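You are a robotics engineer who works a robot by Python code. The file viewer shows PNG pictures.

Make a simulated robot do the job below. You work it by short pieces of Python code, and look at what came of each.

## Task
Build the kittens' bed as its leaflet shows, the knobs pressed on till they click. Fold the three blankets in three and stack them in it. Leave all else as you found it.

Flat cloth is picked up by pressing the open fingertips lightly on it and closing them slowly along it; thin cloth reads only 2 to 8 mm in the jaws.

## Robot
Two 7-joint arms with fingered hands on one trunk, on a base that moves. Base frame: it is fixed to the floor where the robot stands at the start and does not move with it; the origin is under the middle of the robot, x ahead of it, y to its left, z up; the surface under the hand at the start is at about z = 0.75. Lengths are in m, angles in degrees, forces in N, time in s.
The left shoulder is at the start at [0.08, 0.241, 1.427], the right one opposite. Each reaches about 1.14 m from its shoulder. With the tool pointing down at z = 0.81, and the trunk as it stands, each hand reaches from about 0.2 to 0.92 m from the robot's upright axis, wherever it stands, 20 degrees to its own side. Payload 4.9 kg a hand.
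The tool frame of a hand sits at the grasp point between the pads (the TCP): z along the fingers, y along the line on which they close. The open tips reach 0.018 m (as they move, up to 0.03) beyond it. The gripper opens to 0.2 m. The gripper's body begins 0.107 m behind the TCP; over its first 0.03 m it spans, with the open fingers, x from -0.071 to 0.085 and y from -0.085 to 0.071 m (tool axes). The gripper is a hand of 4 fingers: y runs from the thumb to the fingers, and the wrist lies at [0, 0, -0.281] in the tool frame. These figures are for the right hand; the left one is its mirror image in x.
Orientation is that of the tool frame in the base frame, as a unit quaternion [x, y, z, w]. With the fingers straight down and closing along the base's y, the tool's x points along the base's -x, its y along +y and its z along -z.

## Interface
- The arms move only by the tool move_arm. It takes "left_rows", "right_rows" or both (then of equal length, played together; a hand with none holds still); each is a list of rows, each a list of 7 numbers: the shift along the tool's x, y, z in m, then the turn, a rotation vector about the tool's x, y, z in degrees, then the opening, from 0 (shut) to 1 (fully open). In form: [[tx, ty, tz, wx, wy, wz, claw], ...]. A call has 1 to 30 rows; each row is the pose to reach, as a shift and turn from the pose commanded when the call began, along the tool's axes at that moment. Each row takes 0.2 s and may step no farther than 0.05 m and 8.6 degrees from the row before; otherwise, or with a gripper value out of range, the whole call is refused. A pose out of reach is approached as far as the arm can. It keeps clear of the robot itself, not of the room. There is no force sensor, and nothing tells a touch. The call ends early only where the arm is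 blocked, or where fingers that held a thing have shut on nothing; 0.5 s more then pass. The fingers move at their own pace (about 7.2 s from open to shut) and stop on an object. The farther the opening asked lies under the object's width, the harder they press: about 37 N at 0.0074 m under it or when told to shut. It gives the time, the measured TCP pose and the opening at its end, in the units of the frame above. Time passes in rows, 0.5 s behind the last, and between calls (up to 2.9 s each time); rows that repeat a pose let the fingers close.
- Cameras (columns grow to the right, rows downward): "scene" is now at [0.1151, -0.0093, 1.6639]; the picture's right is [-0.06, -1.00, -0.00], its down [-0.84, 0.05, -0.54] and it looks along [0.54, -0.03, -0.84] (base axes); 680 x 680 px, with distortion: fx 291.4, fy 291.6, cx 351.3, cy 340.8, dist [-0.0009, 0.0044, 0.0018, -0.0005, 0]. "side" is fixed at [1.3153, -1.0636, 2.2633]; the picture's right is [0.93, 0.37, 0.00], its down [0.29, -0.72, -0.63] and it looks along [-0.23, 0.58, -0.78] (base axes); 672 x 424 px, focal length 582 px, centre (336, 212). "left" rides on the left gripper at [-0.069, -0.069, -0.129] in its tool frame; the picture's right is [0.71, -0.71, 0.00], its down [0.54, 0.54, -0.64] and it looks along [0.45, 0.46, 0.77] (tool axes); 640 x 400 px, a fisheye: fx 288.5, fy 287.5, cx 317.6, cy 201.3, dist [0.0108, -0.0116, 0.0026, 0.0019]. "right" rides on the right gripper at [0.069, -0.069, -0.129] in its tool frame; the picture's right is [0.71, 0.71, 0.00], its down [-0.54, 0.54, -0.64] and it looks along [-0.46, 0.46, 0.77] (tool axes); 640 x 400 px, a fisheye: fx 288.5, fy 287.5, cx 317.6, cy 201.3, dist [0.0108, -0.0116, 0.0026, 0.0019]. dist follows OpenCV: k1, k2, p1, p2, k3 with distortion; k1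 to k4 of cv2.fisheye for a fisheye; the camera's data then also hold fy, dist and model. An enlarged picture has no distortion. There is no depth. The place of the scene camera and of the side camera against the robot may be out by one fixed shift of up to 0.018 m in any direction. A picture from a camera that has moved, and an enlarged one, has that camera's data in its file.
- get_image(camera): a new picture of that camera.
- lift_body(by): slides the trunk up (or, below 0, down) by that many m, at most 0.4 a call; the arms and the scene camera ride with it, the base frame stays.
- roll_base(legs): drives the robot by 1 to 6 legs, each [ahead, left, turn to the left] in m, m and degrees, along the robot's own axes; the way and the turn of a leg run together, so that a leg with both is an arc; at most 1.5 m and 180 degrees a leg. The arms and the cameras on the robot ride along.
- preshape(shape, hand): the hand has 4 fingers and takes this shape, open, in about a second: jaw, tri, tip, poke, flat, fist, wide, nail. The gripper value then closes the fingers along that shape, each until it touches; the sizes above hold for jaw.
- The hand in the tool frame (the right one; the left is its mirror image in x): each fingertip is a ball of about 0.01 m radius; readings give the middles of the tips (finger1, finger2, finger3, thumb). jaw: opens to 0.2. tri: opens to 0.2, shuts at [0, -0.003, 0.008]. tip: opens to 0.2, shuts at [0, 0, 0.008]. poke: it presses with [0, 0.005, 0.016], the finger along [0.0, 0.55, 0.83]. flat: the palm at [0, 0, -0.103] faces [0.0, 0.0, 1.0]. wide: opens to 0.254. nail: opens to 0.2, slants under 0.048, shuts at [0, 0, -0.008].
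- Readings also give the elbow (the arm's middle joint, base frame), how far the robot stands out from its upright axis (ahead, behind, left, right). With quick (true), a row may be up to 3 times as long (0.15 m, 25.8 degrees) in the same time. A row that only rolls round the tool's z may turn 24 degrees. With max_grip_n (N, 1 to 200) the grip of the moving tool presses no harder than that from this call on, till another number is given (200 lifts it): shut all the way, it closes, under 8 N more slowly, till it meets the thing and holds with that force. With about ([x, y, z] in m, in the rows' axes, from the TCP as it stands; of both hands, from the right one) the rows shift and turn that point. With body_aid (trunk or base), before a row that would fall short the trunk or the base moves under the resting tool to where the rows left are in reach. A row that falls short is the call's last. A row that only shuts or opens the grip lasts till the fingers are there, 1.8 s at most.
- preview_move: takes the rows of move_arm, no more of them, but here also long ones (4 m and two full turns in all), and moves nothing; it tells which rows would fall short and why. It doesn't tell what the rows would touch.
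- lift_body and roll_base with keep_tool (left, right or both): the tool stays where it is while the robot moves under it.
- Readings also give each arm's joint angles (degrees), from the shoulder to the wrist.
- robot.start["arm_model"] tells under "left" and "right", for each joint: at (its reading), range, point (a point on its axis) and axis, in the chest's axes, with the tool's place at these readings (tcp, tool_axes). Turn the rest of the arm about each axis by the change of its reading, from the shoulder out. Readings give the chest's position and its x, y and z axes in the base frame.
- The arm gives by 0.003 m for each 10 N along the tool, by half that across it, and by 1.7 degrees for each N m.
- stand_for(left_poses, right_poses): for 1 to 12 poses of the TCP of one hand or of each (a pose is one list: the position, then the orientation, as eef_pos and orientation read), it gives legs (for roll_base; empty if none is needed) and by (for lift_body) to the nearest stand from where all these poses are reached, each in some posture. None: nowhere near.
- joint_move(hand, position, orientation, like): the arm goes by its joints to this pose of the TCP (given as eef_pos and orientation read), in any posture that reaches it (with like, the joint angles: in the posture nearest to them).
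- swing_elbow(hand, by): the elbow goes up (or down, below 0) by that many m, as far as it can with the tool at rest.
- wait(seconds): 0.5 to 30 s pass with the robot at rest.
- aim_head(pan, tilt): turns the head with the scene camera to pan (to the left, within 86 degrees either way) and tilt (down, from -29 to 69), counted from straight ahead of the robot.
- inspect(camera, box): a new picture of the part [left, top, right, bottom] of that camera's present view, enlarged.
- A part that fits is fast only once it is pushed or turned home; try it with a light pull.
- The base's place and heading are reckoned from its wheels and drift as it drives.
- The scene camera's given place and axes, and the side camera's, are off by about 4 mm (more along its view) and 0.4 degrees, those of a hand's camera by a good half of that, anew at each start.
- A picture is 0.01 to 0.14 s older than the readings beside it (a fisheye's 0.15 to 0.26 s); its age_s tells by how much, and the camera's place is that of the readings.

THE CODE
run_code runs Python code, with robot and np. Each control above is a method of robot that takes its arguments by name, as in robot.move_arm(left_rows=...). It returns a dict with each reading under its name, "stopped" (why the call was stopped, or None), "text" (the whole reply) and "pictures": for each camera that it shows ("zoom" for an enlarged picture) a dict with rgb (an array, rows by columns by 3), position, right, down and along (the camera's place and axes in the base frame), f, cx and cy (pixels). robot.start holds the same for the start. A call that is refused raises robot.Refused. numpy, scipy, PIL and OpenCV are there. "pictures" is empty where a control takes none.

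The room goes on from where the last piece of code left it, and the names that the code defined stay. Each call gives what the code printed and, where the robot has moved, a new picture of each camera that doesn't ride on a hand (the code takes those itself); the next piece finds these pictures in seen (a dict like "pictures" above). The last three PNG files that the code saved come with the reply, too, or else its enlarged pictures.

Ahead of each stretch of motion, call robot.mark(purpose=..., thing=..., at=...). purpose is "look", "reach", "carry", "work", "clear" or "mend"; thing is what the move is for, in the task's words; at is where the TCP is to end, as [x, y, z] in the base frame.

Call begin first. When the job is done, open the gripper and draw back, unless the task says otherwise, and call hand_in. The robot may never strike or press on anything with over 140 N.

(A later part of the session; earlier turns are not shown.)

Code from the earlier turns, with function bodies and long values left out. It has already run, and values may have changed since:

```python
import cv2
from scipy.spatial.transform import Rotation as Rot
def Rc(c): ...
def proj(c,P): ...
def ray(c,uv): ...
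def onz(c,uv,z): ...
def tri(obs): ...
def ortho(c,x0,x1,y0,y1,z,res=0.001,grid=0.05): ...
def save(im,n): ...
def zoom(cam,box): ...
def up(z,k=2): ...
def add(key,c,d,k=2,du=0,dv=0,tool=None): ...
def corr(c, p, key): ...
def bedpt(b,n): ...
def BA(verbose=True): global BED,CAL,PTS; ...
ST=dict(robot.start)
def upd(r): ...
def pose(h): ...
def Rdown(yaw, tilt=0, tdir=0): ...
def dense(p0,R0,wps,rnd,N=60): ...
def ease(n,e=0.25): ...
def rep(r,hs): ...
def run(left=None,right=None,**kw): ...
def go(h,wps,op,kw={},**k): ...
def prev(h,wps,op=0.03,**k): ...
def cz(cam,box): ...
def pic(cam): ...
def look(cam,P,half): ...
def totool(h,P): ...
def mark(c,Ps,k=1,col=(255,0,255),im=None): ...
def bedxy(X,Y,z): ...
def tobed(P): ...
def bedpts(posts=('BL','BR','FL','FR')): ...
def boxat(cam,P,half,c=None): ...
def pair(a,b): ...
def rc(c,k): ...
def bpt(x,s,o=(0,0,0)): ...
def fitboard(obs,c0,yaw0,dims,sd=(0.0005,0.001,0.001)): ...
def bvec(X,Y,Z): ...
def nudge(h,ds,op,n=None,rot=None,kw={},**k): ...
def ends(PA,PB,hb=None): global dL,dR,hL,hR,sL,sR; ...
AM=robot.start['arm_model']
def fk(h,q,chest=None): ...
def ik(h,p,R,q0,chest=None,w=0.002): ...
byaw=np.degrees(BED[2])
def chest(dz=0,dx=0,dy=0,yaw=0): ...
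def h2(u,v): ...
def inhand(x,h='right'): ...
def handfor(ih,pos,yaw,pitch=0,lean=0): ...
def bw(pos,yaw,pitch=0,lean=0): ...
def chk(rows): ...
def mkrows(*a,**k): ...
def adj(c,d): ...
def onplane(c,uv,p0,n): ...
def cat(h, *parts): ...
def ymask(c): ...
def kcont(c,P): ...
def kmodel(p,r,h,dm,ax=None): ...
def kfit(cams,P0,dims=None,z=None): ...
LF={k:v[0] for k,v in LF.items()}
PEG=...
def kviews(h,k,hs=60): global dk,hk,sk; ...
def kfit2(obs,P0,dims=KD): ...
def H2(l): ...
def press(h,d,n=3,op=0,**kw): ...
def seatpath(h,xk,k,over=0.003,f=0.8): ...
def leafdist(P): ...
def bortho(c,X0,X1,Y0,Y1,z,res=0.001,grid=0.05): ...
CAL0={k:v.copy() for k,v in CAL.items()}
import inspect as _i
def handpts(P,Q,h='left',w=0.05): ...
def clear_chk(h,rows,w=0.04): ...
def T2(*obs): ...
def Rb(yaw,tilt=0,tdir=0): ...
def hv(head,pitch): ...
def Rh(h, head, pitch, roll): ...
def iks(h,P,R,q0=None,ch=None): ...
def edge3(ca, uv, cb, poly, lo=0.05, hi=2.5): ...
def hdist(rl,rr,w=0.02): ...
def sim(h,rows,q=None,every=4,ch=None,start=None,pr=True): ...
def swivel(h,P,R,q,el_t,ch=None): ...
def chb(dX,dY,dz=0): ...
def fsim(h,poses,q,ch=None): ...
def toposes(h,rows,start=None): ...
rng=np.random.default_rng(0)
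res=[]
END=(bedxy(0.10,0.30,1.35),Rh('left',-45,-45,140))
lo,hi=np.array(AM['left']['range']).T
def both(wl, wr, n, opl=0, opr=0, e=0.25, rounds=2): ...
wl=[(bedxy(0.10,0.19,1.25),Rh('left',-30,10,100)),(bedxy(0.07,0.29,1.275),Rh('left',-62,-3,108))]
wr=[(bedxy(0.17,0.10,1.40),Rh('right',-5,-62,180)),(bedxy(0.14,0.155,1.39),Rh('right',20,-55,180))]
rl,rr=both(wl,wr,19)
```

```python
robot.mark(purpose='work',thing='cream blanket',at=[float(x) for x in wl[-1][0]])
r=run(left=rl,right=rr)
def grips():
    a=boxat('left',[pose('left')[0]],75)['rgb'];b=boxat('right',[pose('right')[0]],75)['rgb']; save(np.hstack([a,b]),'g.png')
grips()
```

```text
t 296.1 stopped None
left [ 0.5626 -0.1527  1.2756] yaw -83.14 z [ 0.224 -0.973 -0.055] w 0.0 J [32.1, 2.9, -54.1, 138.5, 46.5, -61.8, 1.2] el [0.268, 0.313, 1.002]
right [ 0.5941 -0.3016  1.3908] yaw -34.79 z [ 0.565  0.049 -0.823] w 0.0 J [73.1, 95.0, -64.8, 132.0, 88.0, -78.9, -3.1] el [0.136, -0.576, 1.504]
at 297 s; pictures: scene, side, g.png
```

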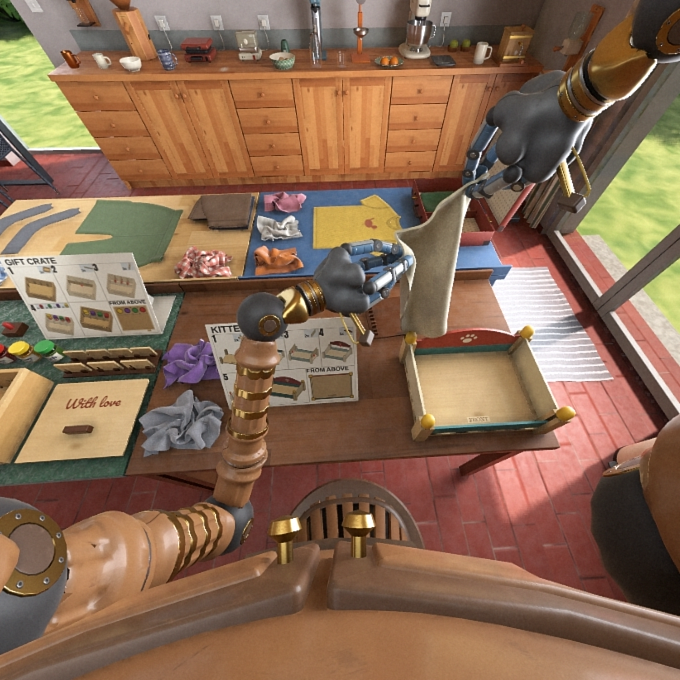

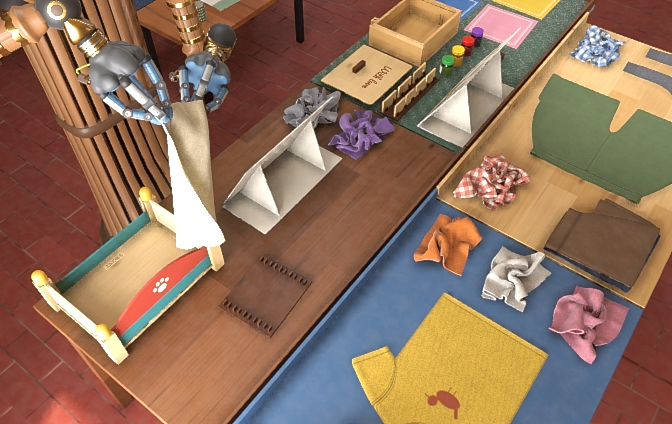

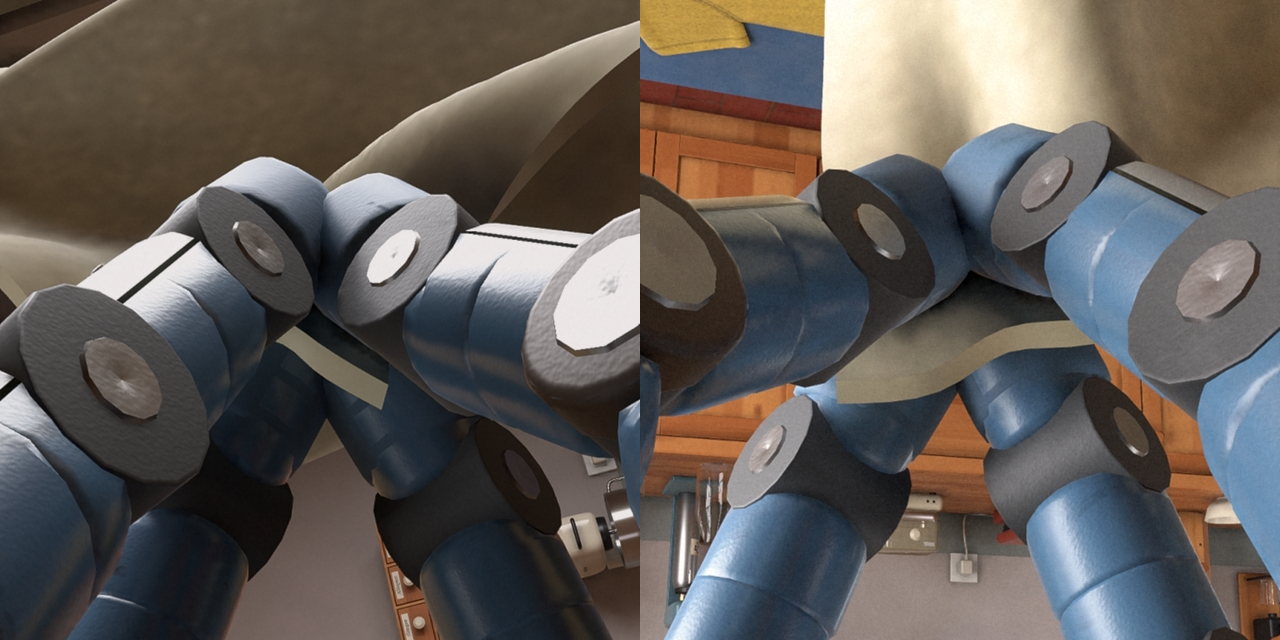

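```python
wl=[(bedxy(0.085,0.275,1.31),Rh('left',-62,-35,125)),(bedxy(0.07,0.225,1.345),Rh('left',-25,-58,175))]
wr=[(bedxy(0.11,0.105,1.37),Rh('right',18,-57,180)),(bedxy(0.07,0.03,1.345),Rh('right',10,-58,180))]
rl,rr=both(wl,wr,16)
t=robot.preview_move(left_rows=rl,right_rows=rr)['text'];print(t[:100])
Q,E=fsim('left',toposes('left',rl),ST['left_joint angles']);print(Q[::2].round())
```

```text
step 0.01 6.3
step 0.014 1.3
hands gap 0.064 tcp dist 0.181 0.195 0.195
left err 0.0141 [ 13.  52. -53. 131.  47. -98.  28.] [  -1.   77.  -61.  117.   55. -115.   32.]
right err 0.0 [ 83.  91. -66. 135.  89. -80.  -7.] [ 91.  89. -67. 138.  87. -81.  -8.]
every row is in reach
left fingertips at the last pose, as now bent (base frame): [[0.541, -0.222, 1
[[  31.    5.  -54.  138.   46.  -62.    3.]
 [  29.   13.  -55.  138.   43.  -67.   10.]
 [  25.   27.  -54.  138.   42.  -77.   19.]
 [  19.   41.  -52.  135.   45.  -88.   25.]
 [  13.   52.  -53.  131.   47.  -98.   28.]
 [   7.   62.  -54.  127.   49. -107.   30.]
 [   1.   70.  -57.  121.   51. -115.   30.]
 [  -1.   76.  -60.  118.   54. -115.   31.]]
at 297 s; pictures: scene, side
```

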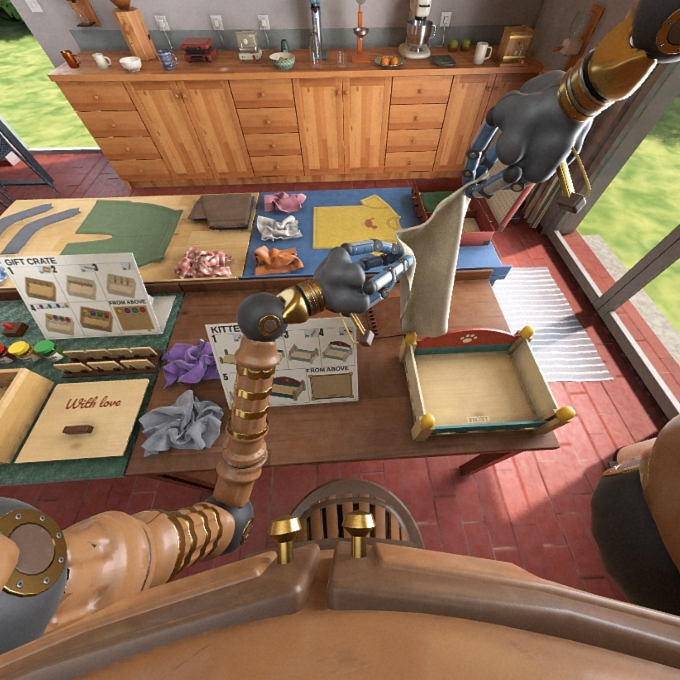

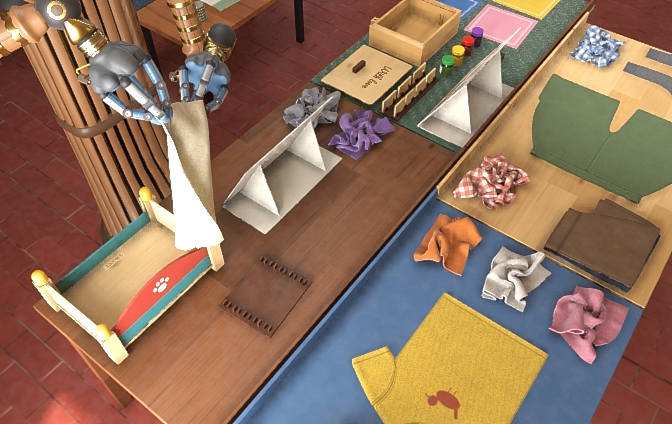

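```python
wl=[(bedxy(0.085,0.275,1.31),Rh('left',-58,-30,125)),(bedxy(0.07,0.225,1.345),Rh('left',-20,-48,178))]
wr=[(bedxy(0.11,0.105,1.37),Rh('right',16,-53,180)),(bedxy(0.07,0.03,1.345),Rh('right',10,-50,180))]
rl,rr=both(wl,wr,16)
r=run(left=rl,right=rr); grips()
```

```text
step 0.009 6.3
step 0.013 1.0
hands gap 0.067 tcp dist 0.181 0.195 0.195
left err 0.0241 [ 12.  51. -55. 135.  38. -99.  30.] [  -1.   77.  -65.  123.   44. -115.   35.]
right err 0.0 [ 86.  89. -66. 139.  83. -77.  -5.] [ 95.  84. -67. 142.  81. -76.  -8.]
t 300.9 stopped None
left [ 0.5449 -0.2153  1.3443] yaw -176.97 z [ 0.548 -0.389 -0.741] w 0.0 J [2.6, 83.5, -70.4, 124.0, 50.1, -111.9, 41.1] el [0.64, 0.195, 1.41]
right [ 0.4936 -0.4037  1.3452] yaw -42.80 z [ 0.642 -0.061 -0.764] w 0.0 J [95.0, 84.4, -66.2, 143.0, 80.9, -76.9, -6.8] el [-0.033, -0.566, 1.42]
at 302 s; pictures: scene, side, g.png
```

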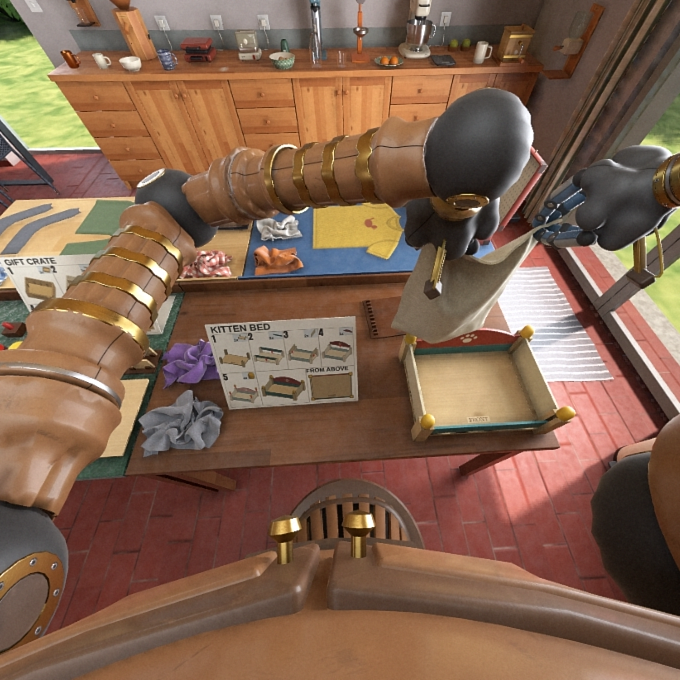

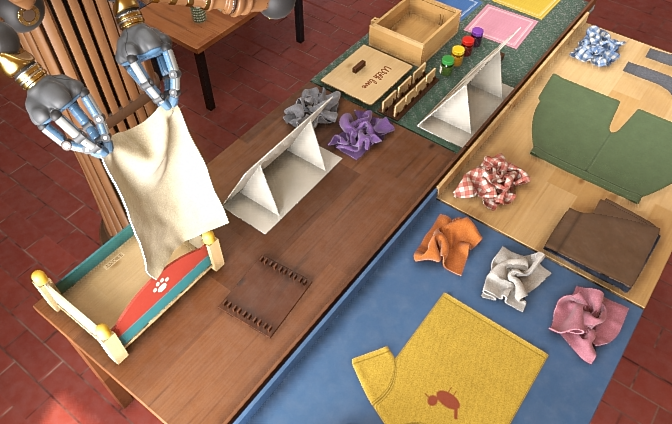

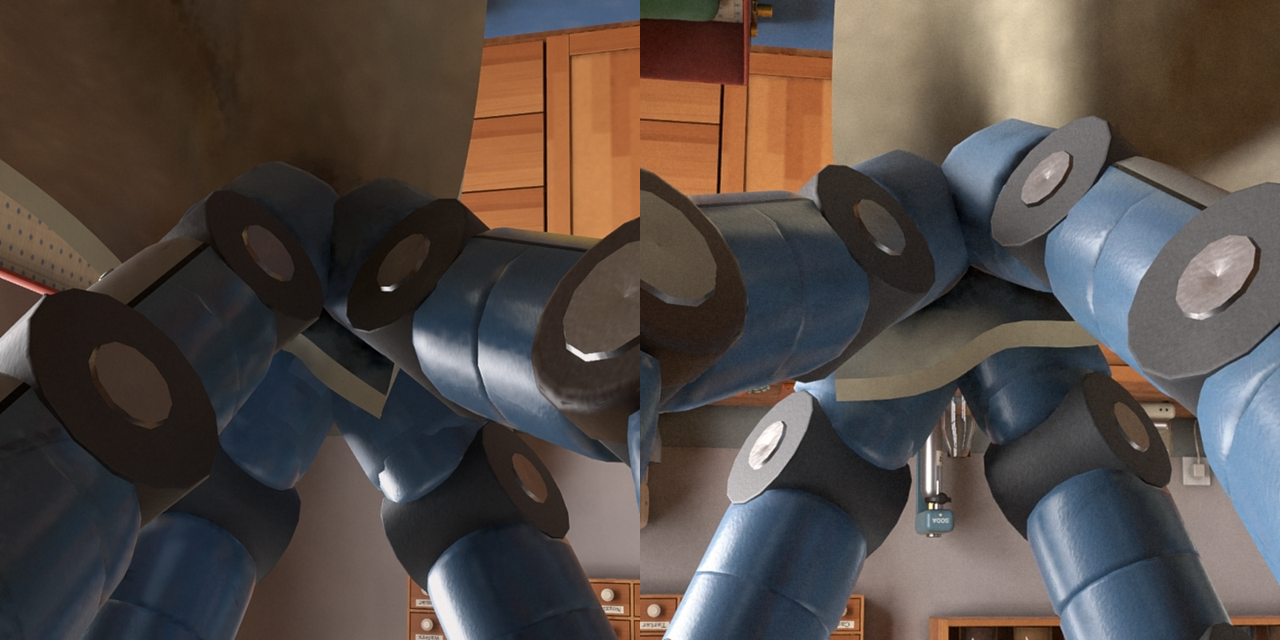

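```python
Pm=bedxy(0.07,0.13,1.15)
s=look('scene',[Pm],110); d=look('side',[Pm],150); save(up(s,2),'a.png');  save(up(d,2),'b.png')
```

```text
at 302 s; pictures: a.png, b.png
```

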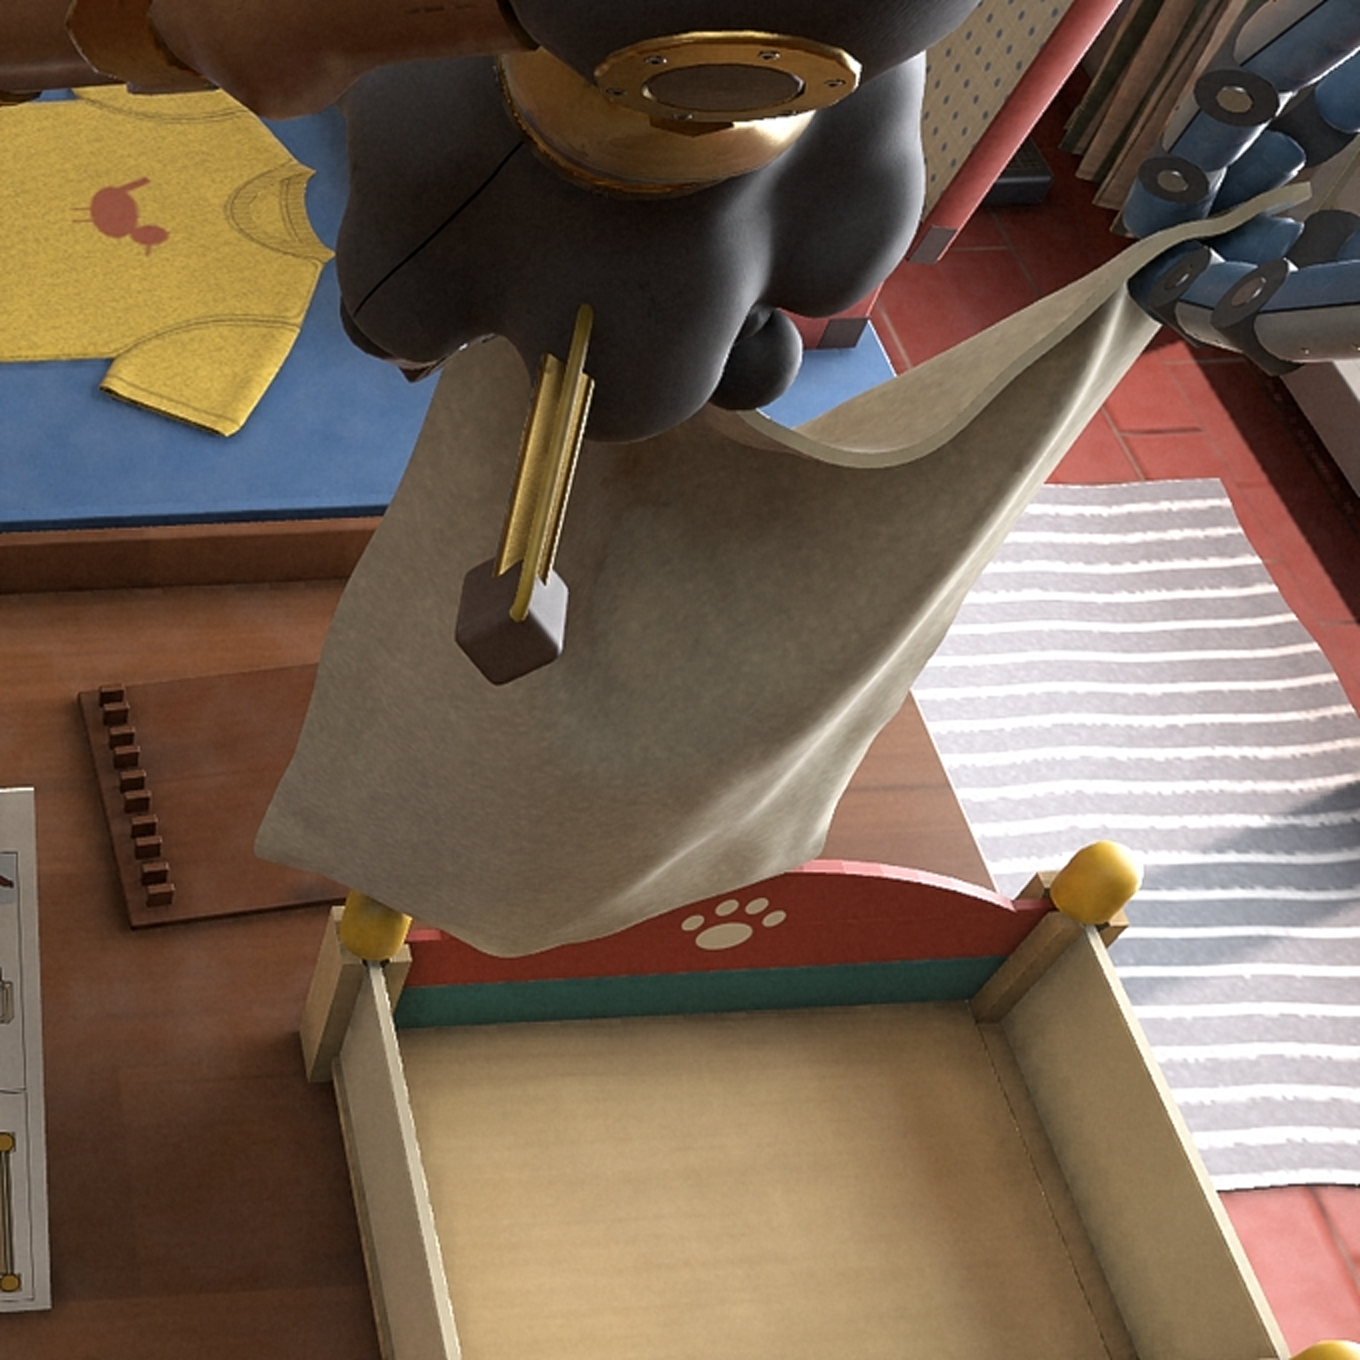

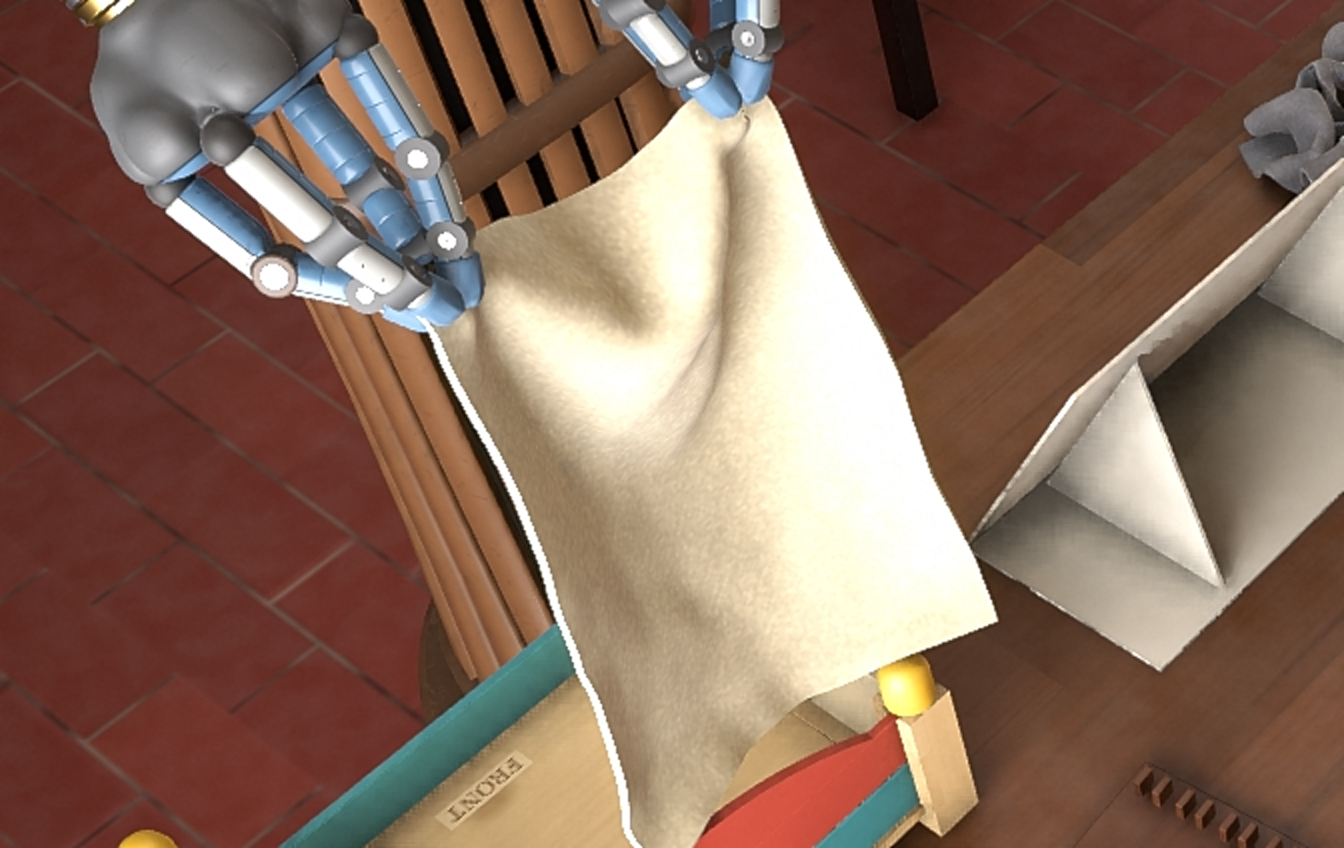

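```python
d2=look('side',[bedxy(0.07,0.13,0.96)],75); save(up(d2,2),'b.png')
BLc=T2((s,(256,853)),(d,(997,621)))
print(np.linalg.norm(BLc-pose('left')[0]-pose('left')[1].apply([0,0,0.011])))
for h in ['left','right']:
    q=ST[h+'_joint angles']
    for f in np.linspace(0.05,1,20):
        ch=chb(-0.17*f,-0.39*f); q,e=ik(h,*pose(h),q,ch)
        if round(f*20)%10==0: print(h[0],round(f,2),q,e,tobed(fk(h,q,ch)[2][3])[0].round(2))
```

```text
[[0.1633 0.2515 0.9148]] [array([ 0., -0.]), array([ 0., -1.])]
0.43117640026433923
l 0.5 [  31.   78.  -66.  132.   54. -103.   23.] 0.0 [-0.08  0.66  1.37]
l 1.0 [ 53.  72. -62. 125.  60. -92.  -5.] 0.0 [-0.27  0.6   1.33]
r 0.5 [ 62.  93. -73. 138.  68. -83.  22.] 0.0 [-0.24 -0.39  1.48]
r 1.0 [ 32.  98. -80. 118.  62. -86.  32.] 0.0 [-0.17 -0.41  1.52]
at 302 s; pictures: b.png
```

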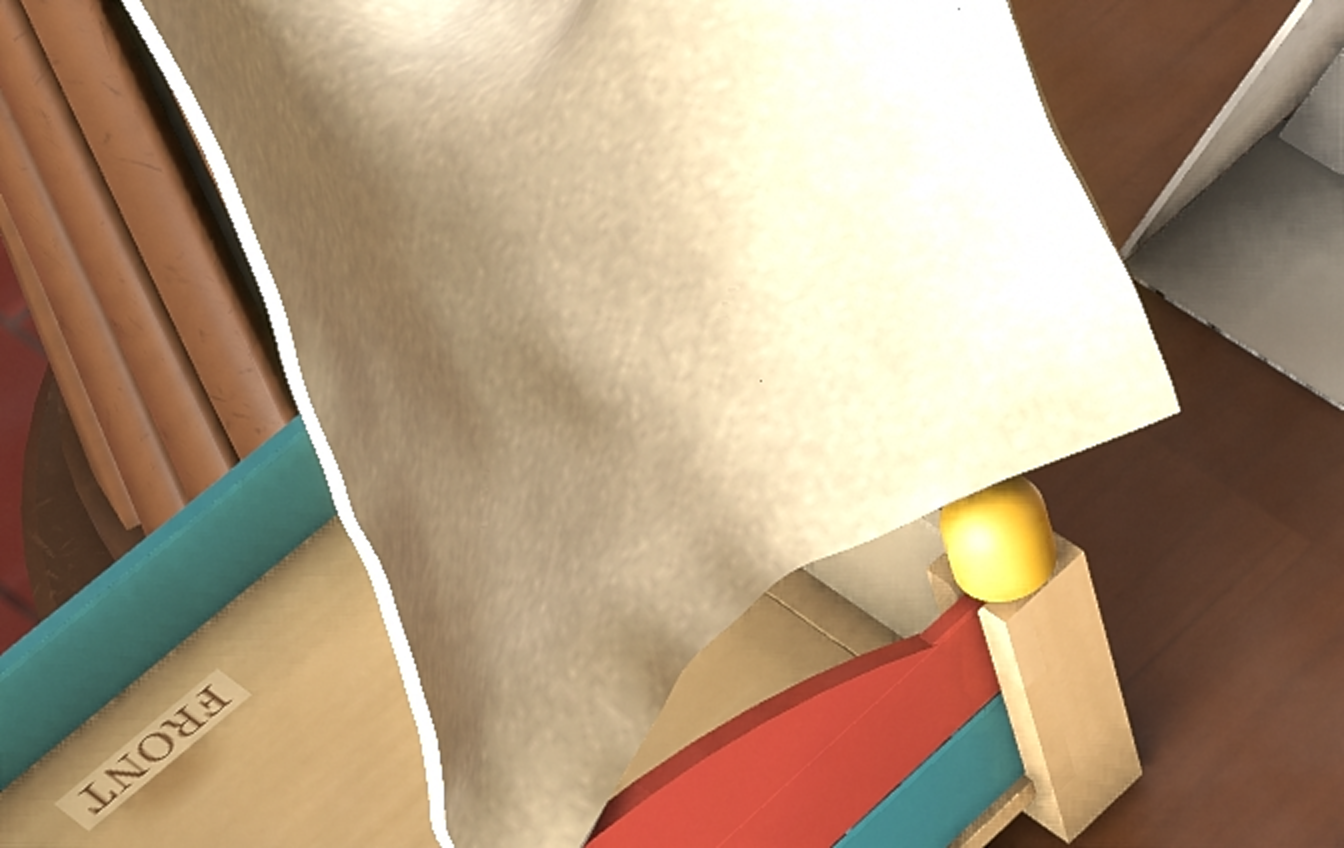

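```python
pl=[(256,853),(330,882),(410,925),(470,952),(510,957),(570,945),(650,915),(740,888),(800,870),(822,857)]
P=np.array([onz(s,h2(*u),0.915) for u in pl]).reshape(-1,3);print(tobed(P).round(3),np.linalg.norm(np.diff(P,axis=0),axis=1).sum())
print(ST['robot x, y, heading']); print(CAL0)
```

```text
[[ 0.163  0.252  0.915]
 [ 0.143  0.217  0.915]
 [ 0.115  0.181  0.915]
 [ 0.097  0.154  0.915]
 [ 0.093  0.135  0.915]
 [ 0.098  0.104  0.915]
 [ 0.113  0.059  0.915]
 [ 0.127  0.01   0.915]
 [ 0.136 -0.024  0.915]
 [ 0.143 -0.038  0.915]] 0.31809835743916137
[0.0733, 0.12, -15.4]
{'scene': array([-0.00421519, -0.00522324, -0.01271081,  0.00144831,  0.0005868 ,
        0.00010419]), 'side': array([-0.00077341,  0.00066836, -0.01064908, -0.00024957, -0.0016149 ,
       -0.00379046]), 'right': array([-0.0010202 , -0.00117957, -0.00165089,  0.00371431, -0.00321103,
       -0.00137327]), 'left': array([-0.,  0., -0.,  0., -0., -0.])}
at 302 s; pictures: none, as the robot has not moved
```

```python
d2=cz('side',[70,80,290,300]); print(d2['rgb'].shape); save(up(d2,2),'b.png')
cr=pic('right');cl=pic('left'); save(np.vstack([up(cl,2)[:600],up(cr,2)[:600]]),'a.png')
```

```text
(424, 672, 3)
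at 302 s; pictures: b.png, a.png
```

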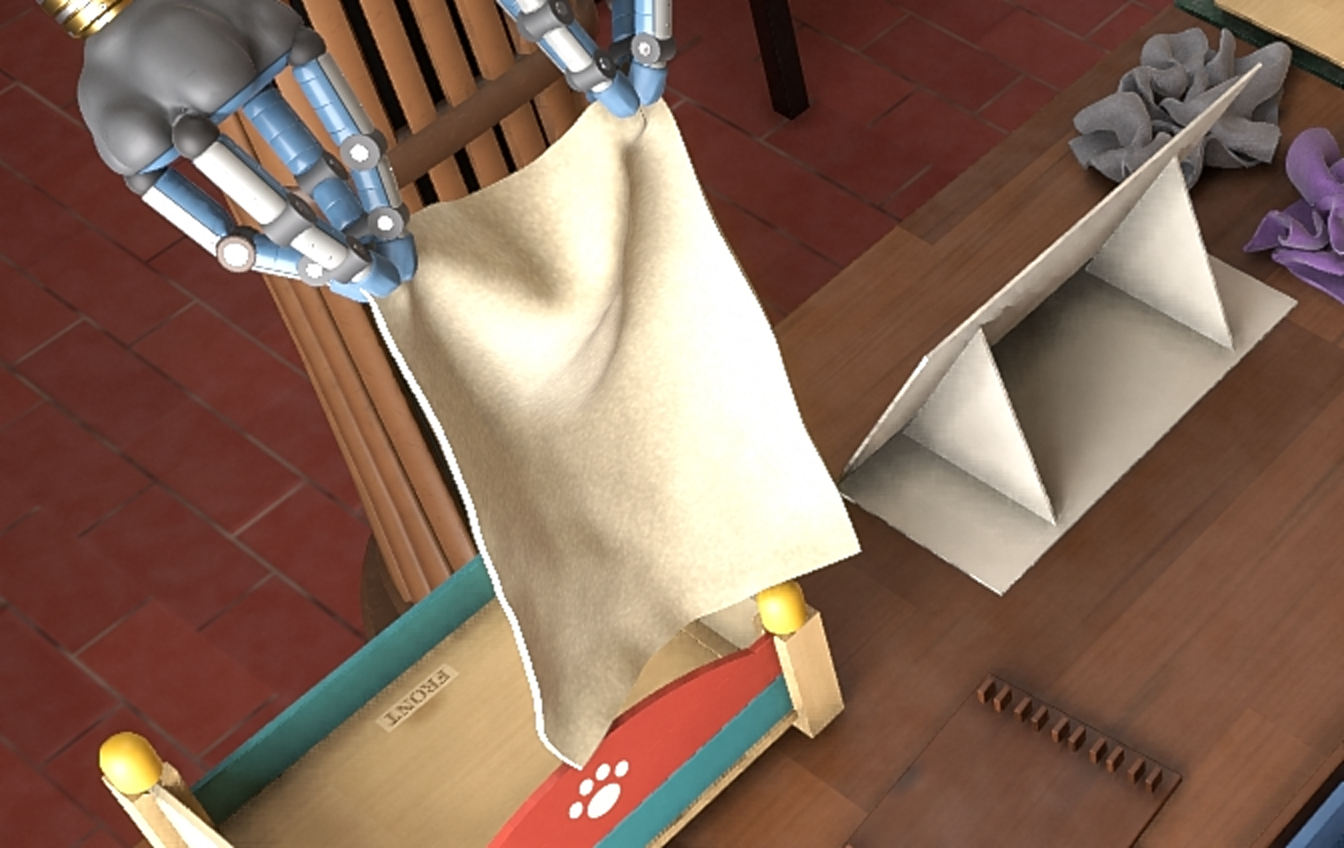

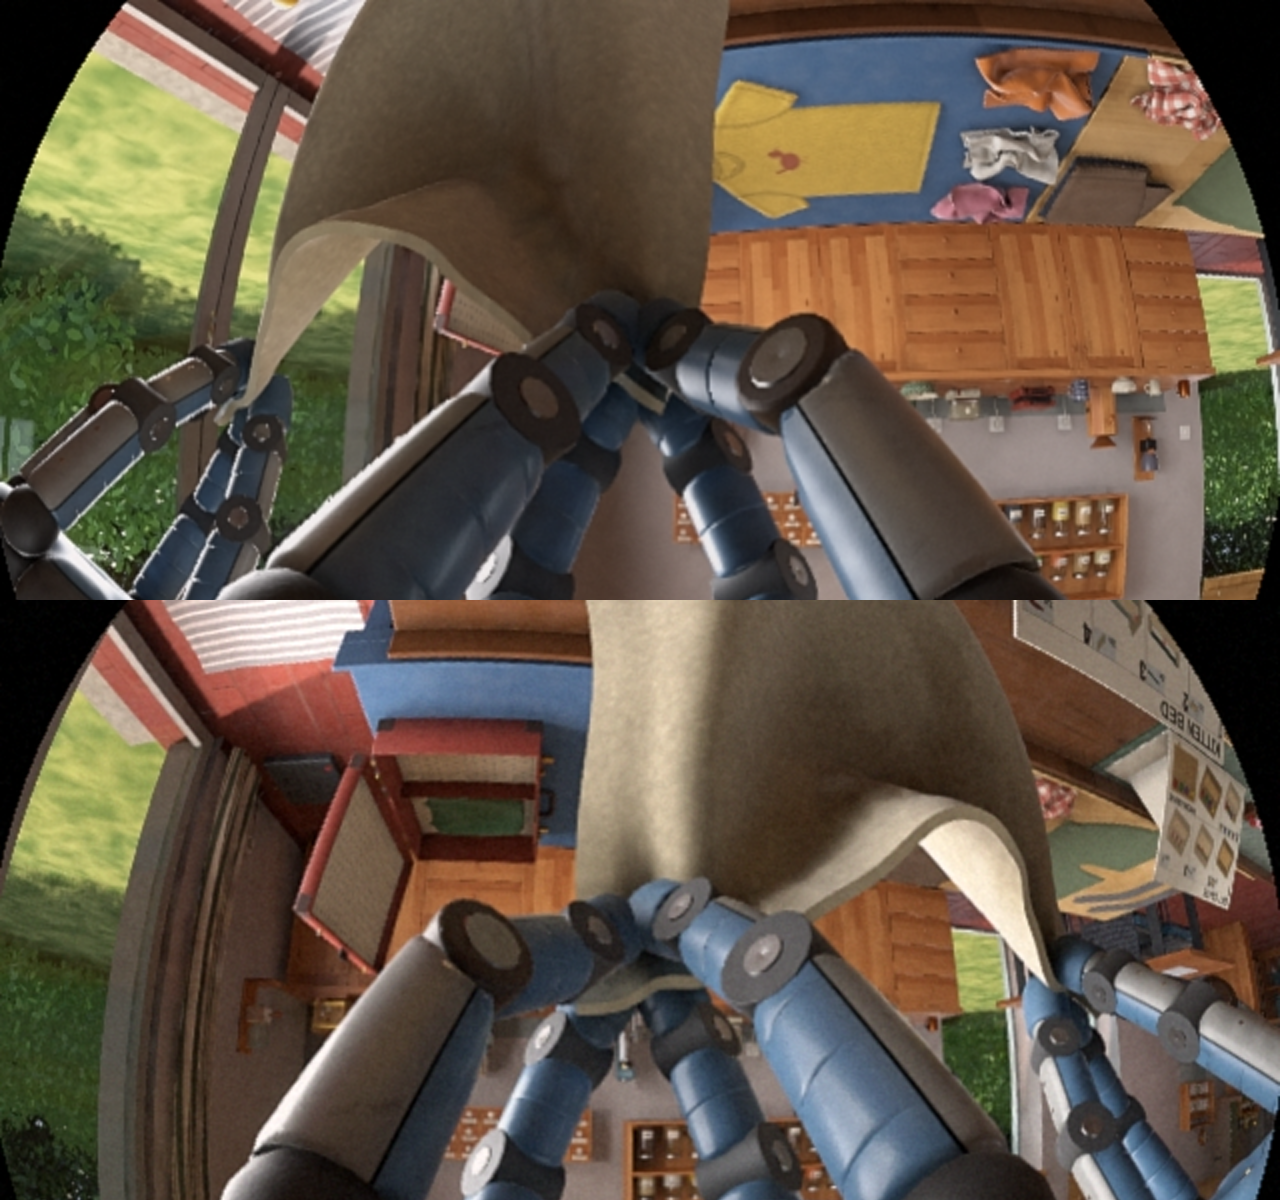

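```python
BRc=T2((s,(822,857)),(d2,(580,767)))
top=[(1135,262),(1060,318),(980,395),(920,450),(870,462),(810,450),(750,410)]
P=[edge3(s,u,d2,[(410,215),(450,203),(500,180),(550,150),(595,105)],0.3,0.9) for u in top]
P=np.array(P);gl,gr=[pose(h)[0]+pose(h)[1].apply([0,0,0.011]) for h in('left','right')];print(tobed(np.array([gl,gr])).round(3))
print(np.linalg.norm(np.diff(np.vstack([gr,P,gl]),axis=0),axis=1).round(3),np.linalg.norm(np.diff(np.vstack([gr,P,gl]),axis=0),axis=1).sum())
```

```text
[[ 0.14   -0.0192  0.9276]] [array([-25.,  -8.]), array([-18.,   3.])]
[0.055 0.063 1.342] 13.5
[0.049 0.081 1.329] 0.1
[0.037 0.101 1.312] 0.2
[0.028 0.117 1.3  ] 0.3
[0.027 0.131 1.297] 0.3
[0.032 0.148 1.298] 0.5
[0.042 0.166 1.305] 0.4
[[0.076 0.223 1.336]
 [0.077 0.031 1.337]]
[0.039 0.023 0.029 0.022 0.014 0.018 0.022 0.073] 0.23942329107642557
at 302 s; pictures: none, as the robot has not moved
```

```python
robot.mark(purpose='carry',thing='cream blanket',at=[float(x) for x in pose('left')[0]])
r=upd(robot.roll_base(legs=[[-0.17,-0.39,0]],keep_tool='both')); rep(r,['left','right']); print(r['text'][:200]); print(ST['robot x, y, heading'],tobed(np.array([*ST['robot x, y, heading'][:2],0])))
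grips()
```

```text
t 311.0 stopped None
left [ 0.5485 -0.2058  1.3444] yaw -176.85 z [ 0.546 -0.391 -0.741] w 0.0 J [53.2, 72.3, -61.4, 126.3, 61.1, -91.9, -4.0] el [0.311, 0.243, 1.328]
right [ 0.4983 -0.3941  1.345 ] yaw -42.71 z [ 0.64  -0.061 -0.766] w 0.0 J [32.2, 98.6, -79.7, 119.0, 63.0, -86.1, 32.8] el [0.151, -0.757, 1.52]
t: 311.0
left_eef_pos: [0.5485, -0.2058, 1.3444]
left_orientation: [0.928, 0.095, 0.27, 0.238]
left_gripper_width: 0.0
left_shape: jaw
left_fingertips: [[-0.0102, -0.0002, 0.0132], [0.0034, 0.0121, 0.
[-0.1919, -0.2077, -15.3] [[-0.64329318  0.03838417  0.        ]]
at 311 s; pictures: scene, side, g.png
```

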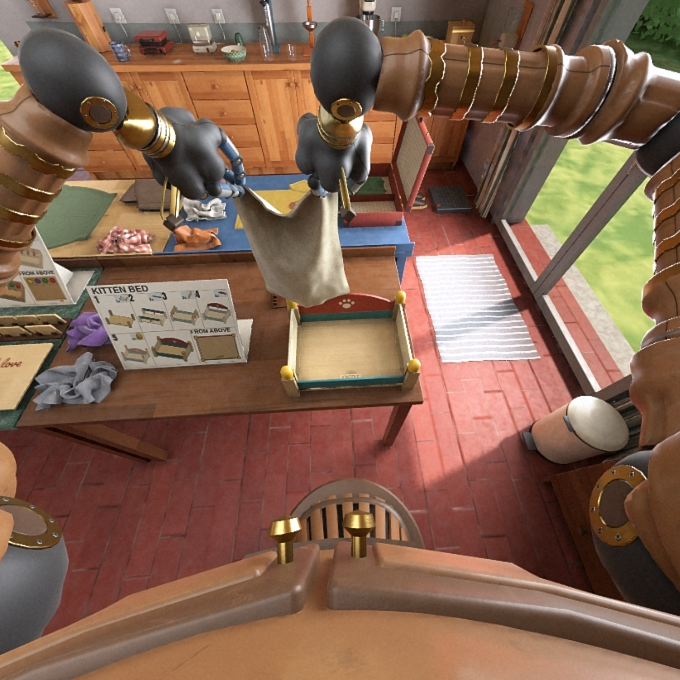

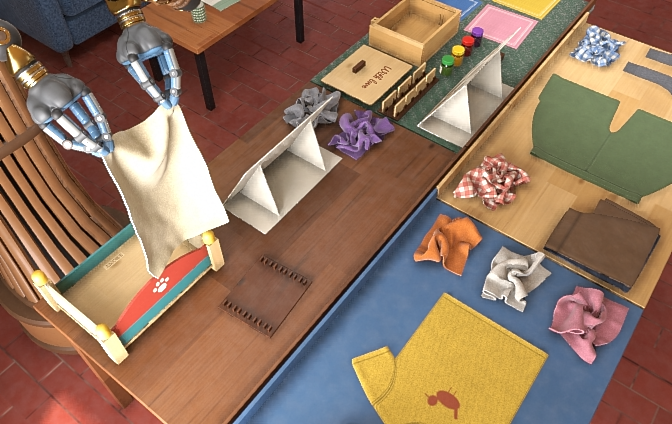

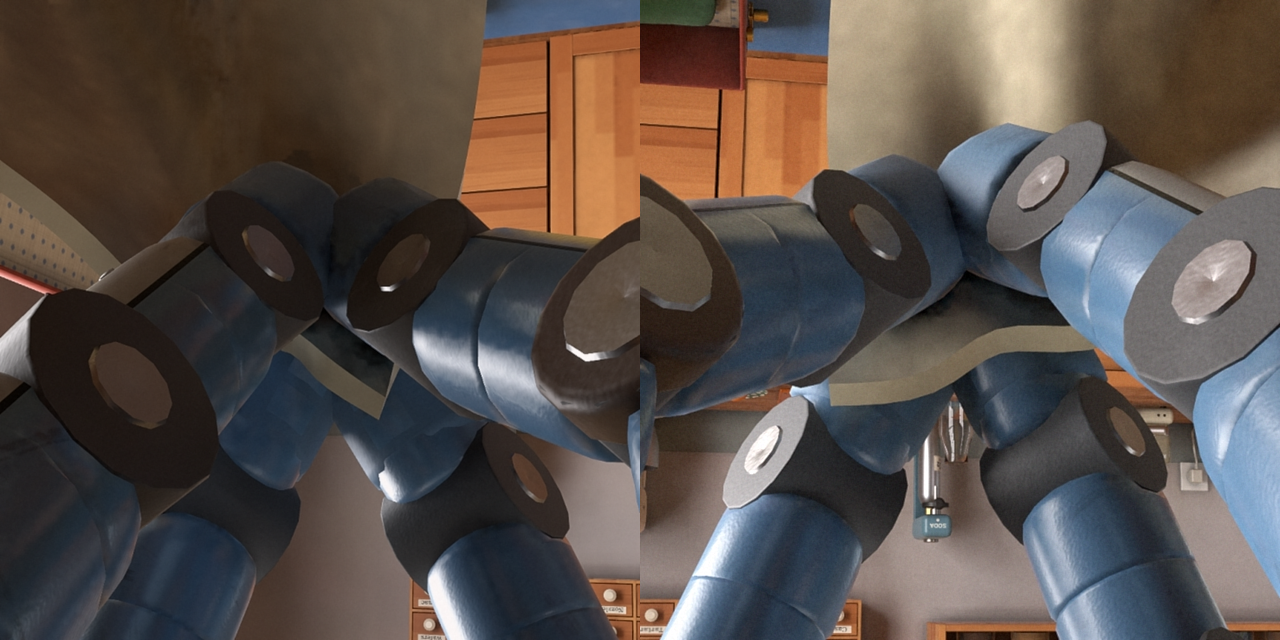

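```python
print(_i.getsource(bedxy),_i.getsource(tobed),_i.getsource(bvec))
def shiftworld(dx,dy,dyaw=0):
    # the world as seen in the odometry frame has moved: turn by dyaw (deg) about the bed's middle, then shift
    global byaw
    Q=Rot.from_euler('z',dyaw,degrees=True);c0=np.array([BED[0],BED[1],0]);f=lambda P:Q.apply(np.array(P)-c0)+c0+[dx,dy,0]
    for D in(PEG,LF):
        for k in D: D[k]=f(D[k])
    SIDEX['R']=Q*SIDEX['R'];SIDEX['t']=f(SIDEX['t'])
    BED[0]+=dx;BED[1]+=dy;BED[2]+=np.radians(dyaw);byaw=np.degrees(BED[2])
SIDEX={'R':Rot.identity(),'t':np.zeros(3)}
_corr0=corr
def corr(c,p,key):
    c=_corr0(c,p,key)
    if key=='side':
        c['position']=SIDEX['R'].apply(c['position'])+SIDEX['t']
        for k in('right','down','along'): c[k]=SIDEX['R'].apply(np.array(c[k]))
    return c
print(pic('side')['raw']['position'])
shiftworld(0.004,0.0095)
s=look('scene',[bedxy(0,0,0.85)],75); save(mark(s,bedpts(),2),'a.png')
d=look('side',[pose('left')[0],pose('right')[0]],70); tp=[pose(h)[0]+pose(h)[1].apply(t) for h in('left','right') for t in ST[h+'_fingertips']]; save(mark(d,tp,2),'b.png')
```

```text
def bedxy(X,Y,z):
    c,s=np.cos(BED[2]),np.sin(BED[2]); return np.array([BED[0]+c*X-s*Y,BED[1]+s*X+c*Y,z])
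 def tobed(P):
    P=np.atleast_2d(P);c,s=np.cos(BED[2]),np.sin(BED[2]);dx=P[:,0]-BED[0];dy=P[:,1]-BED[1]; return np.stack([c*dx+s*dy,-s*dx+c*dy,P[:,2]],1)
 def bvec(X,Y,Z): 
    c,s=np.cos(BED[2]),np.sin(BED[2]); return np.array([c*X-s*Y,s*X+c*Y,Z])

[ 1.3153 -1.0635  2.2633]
at 311 s; pictures: a.png, b.png
```

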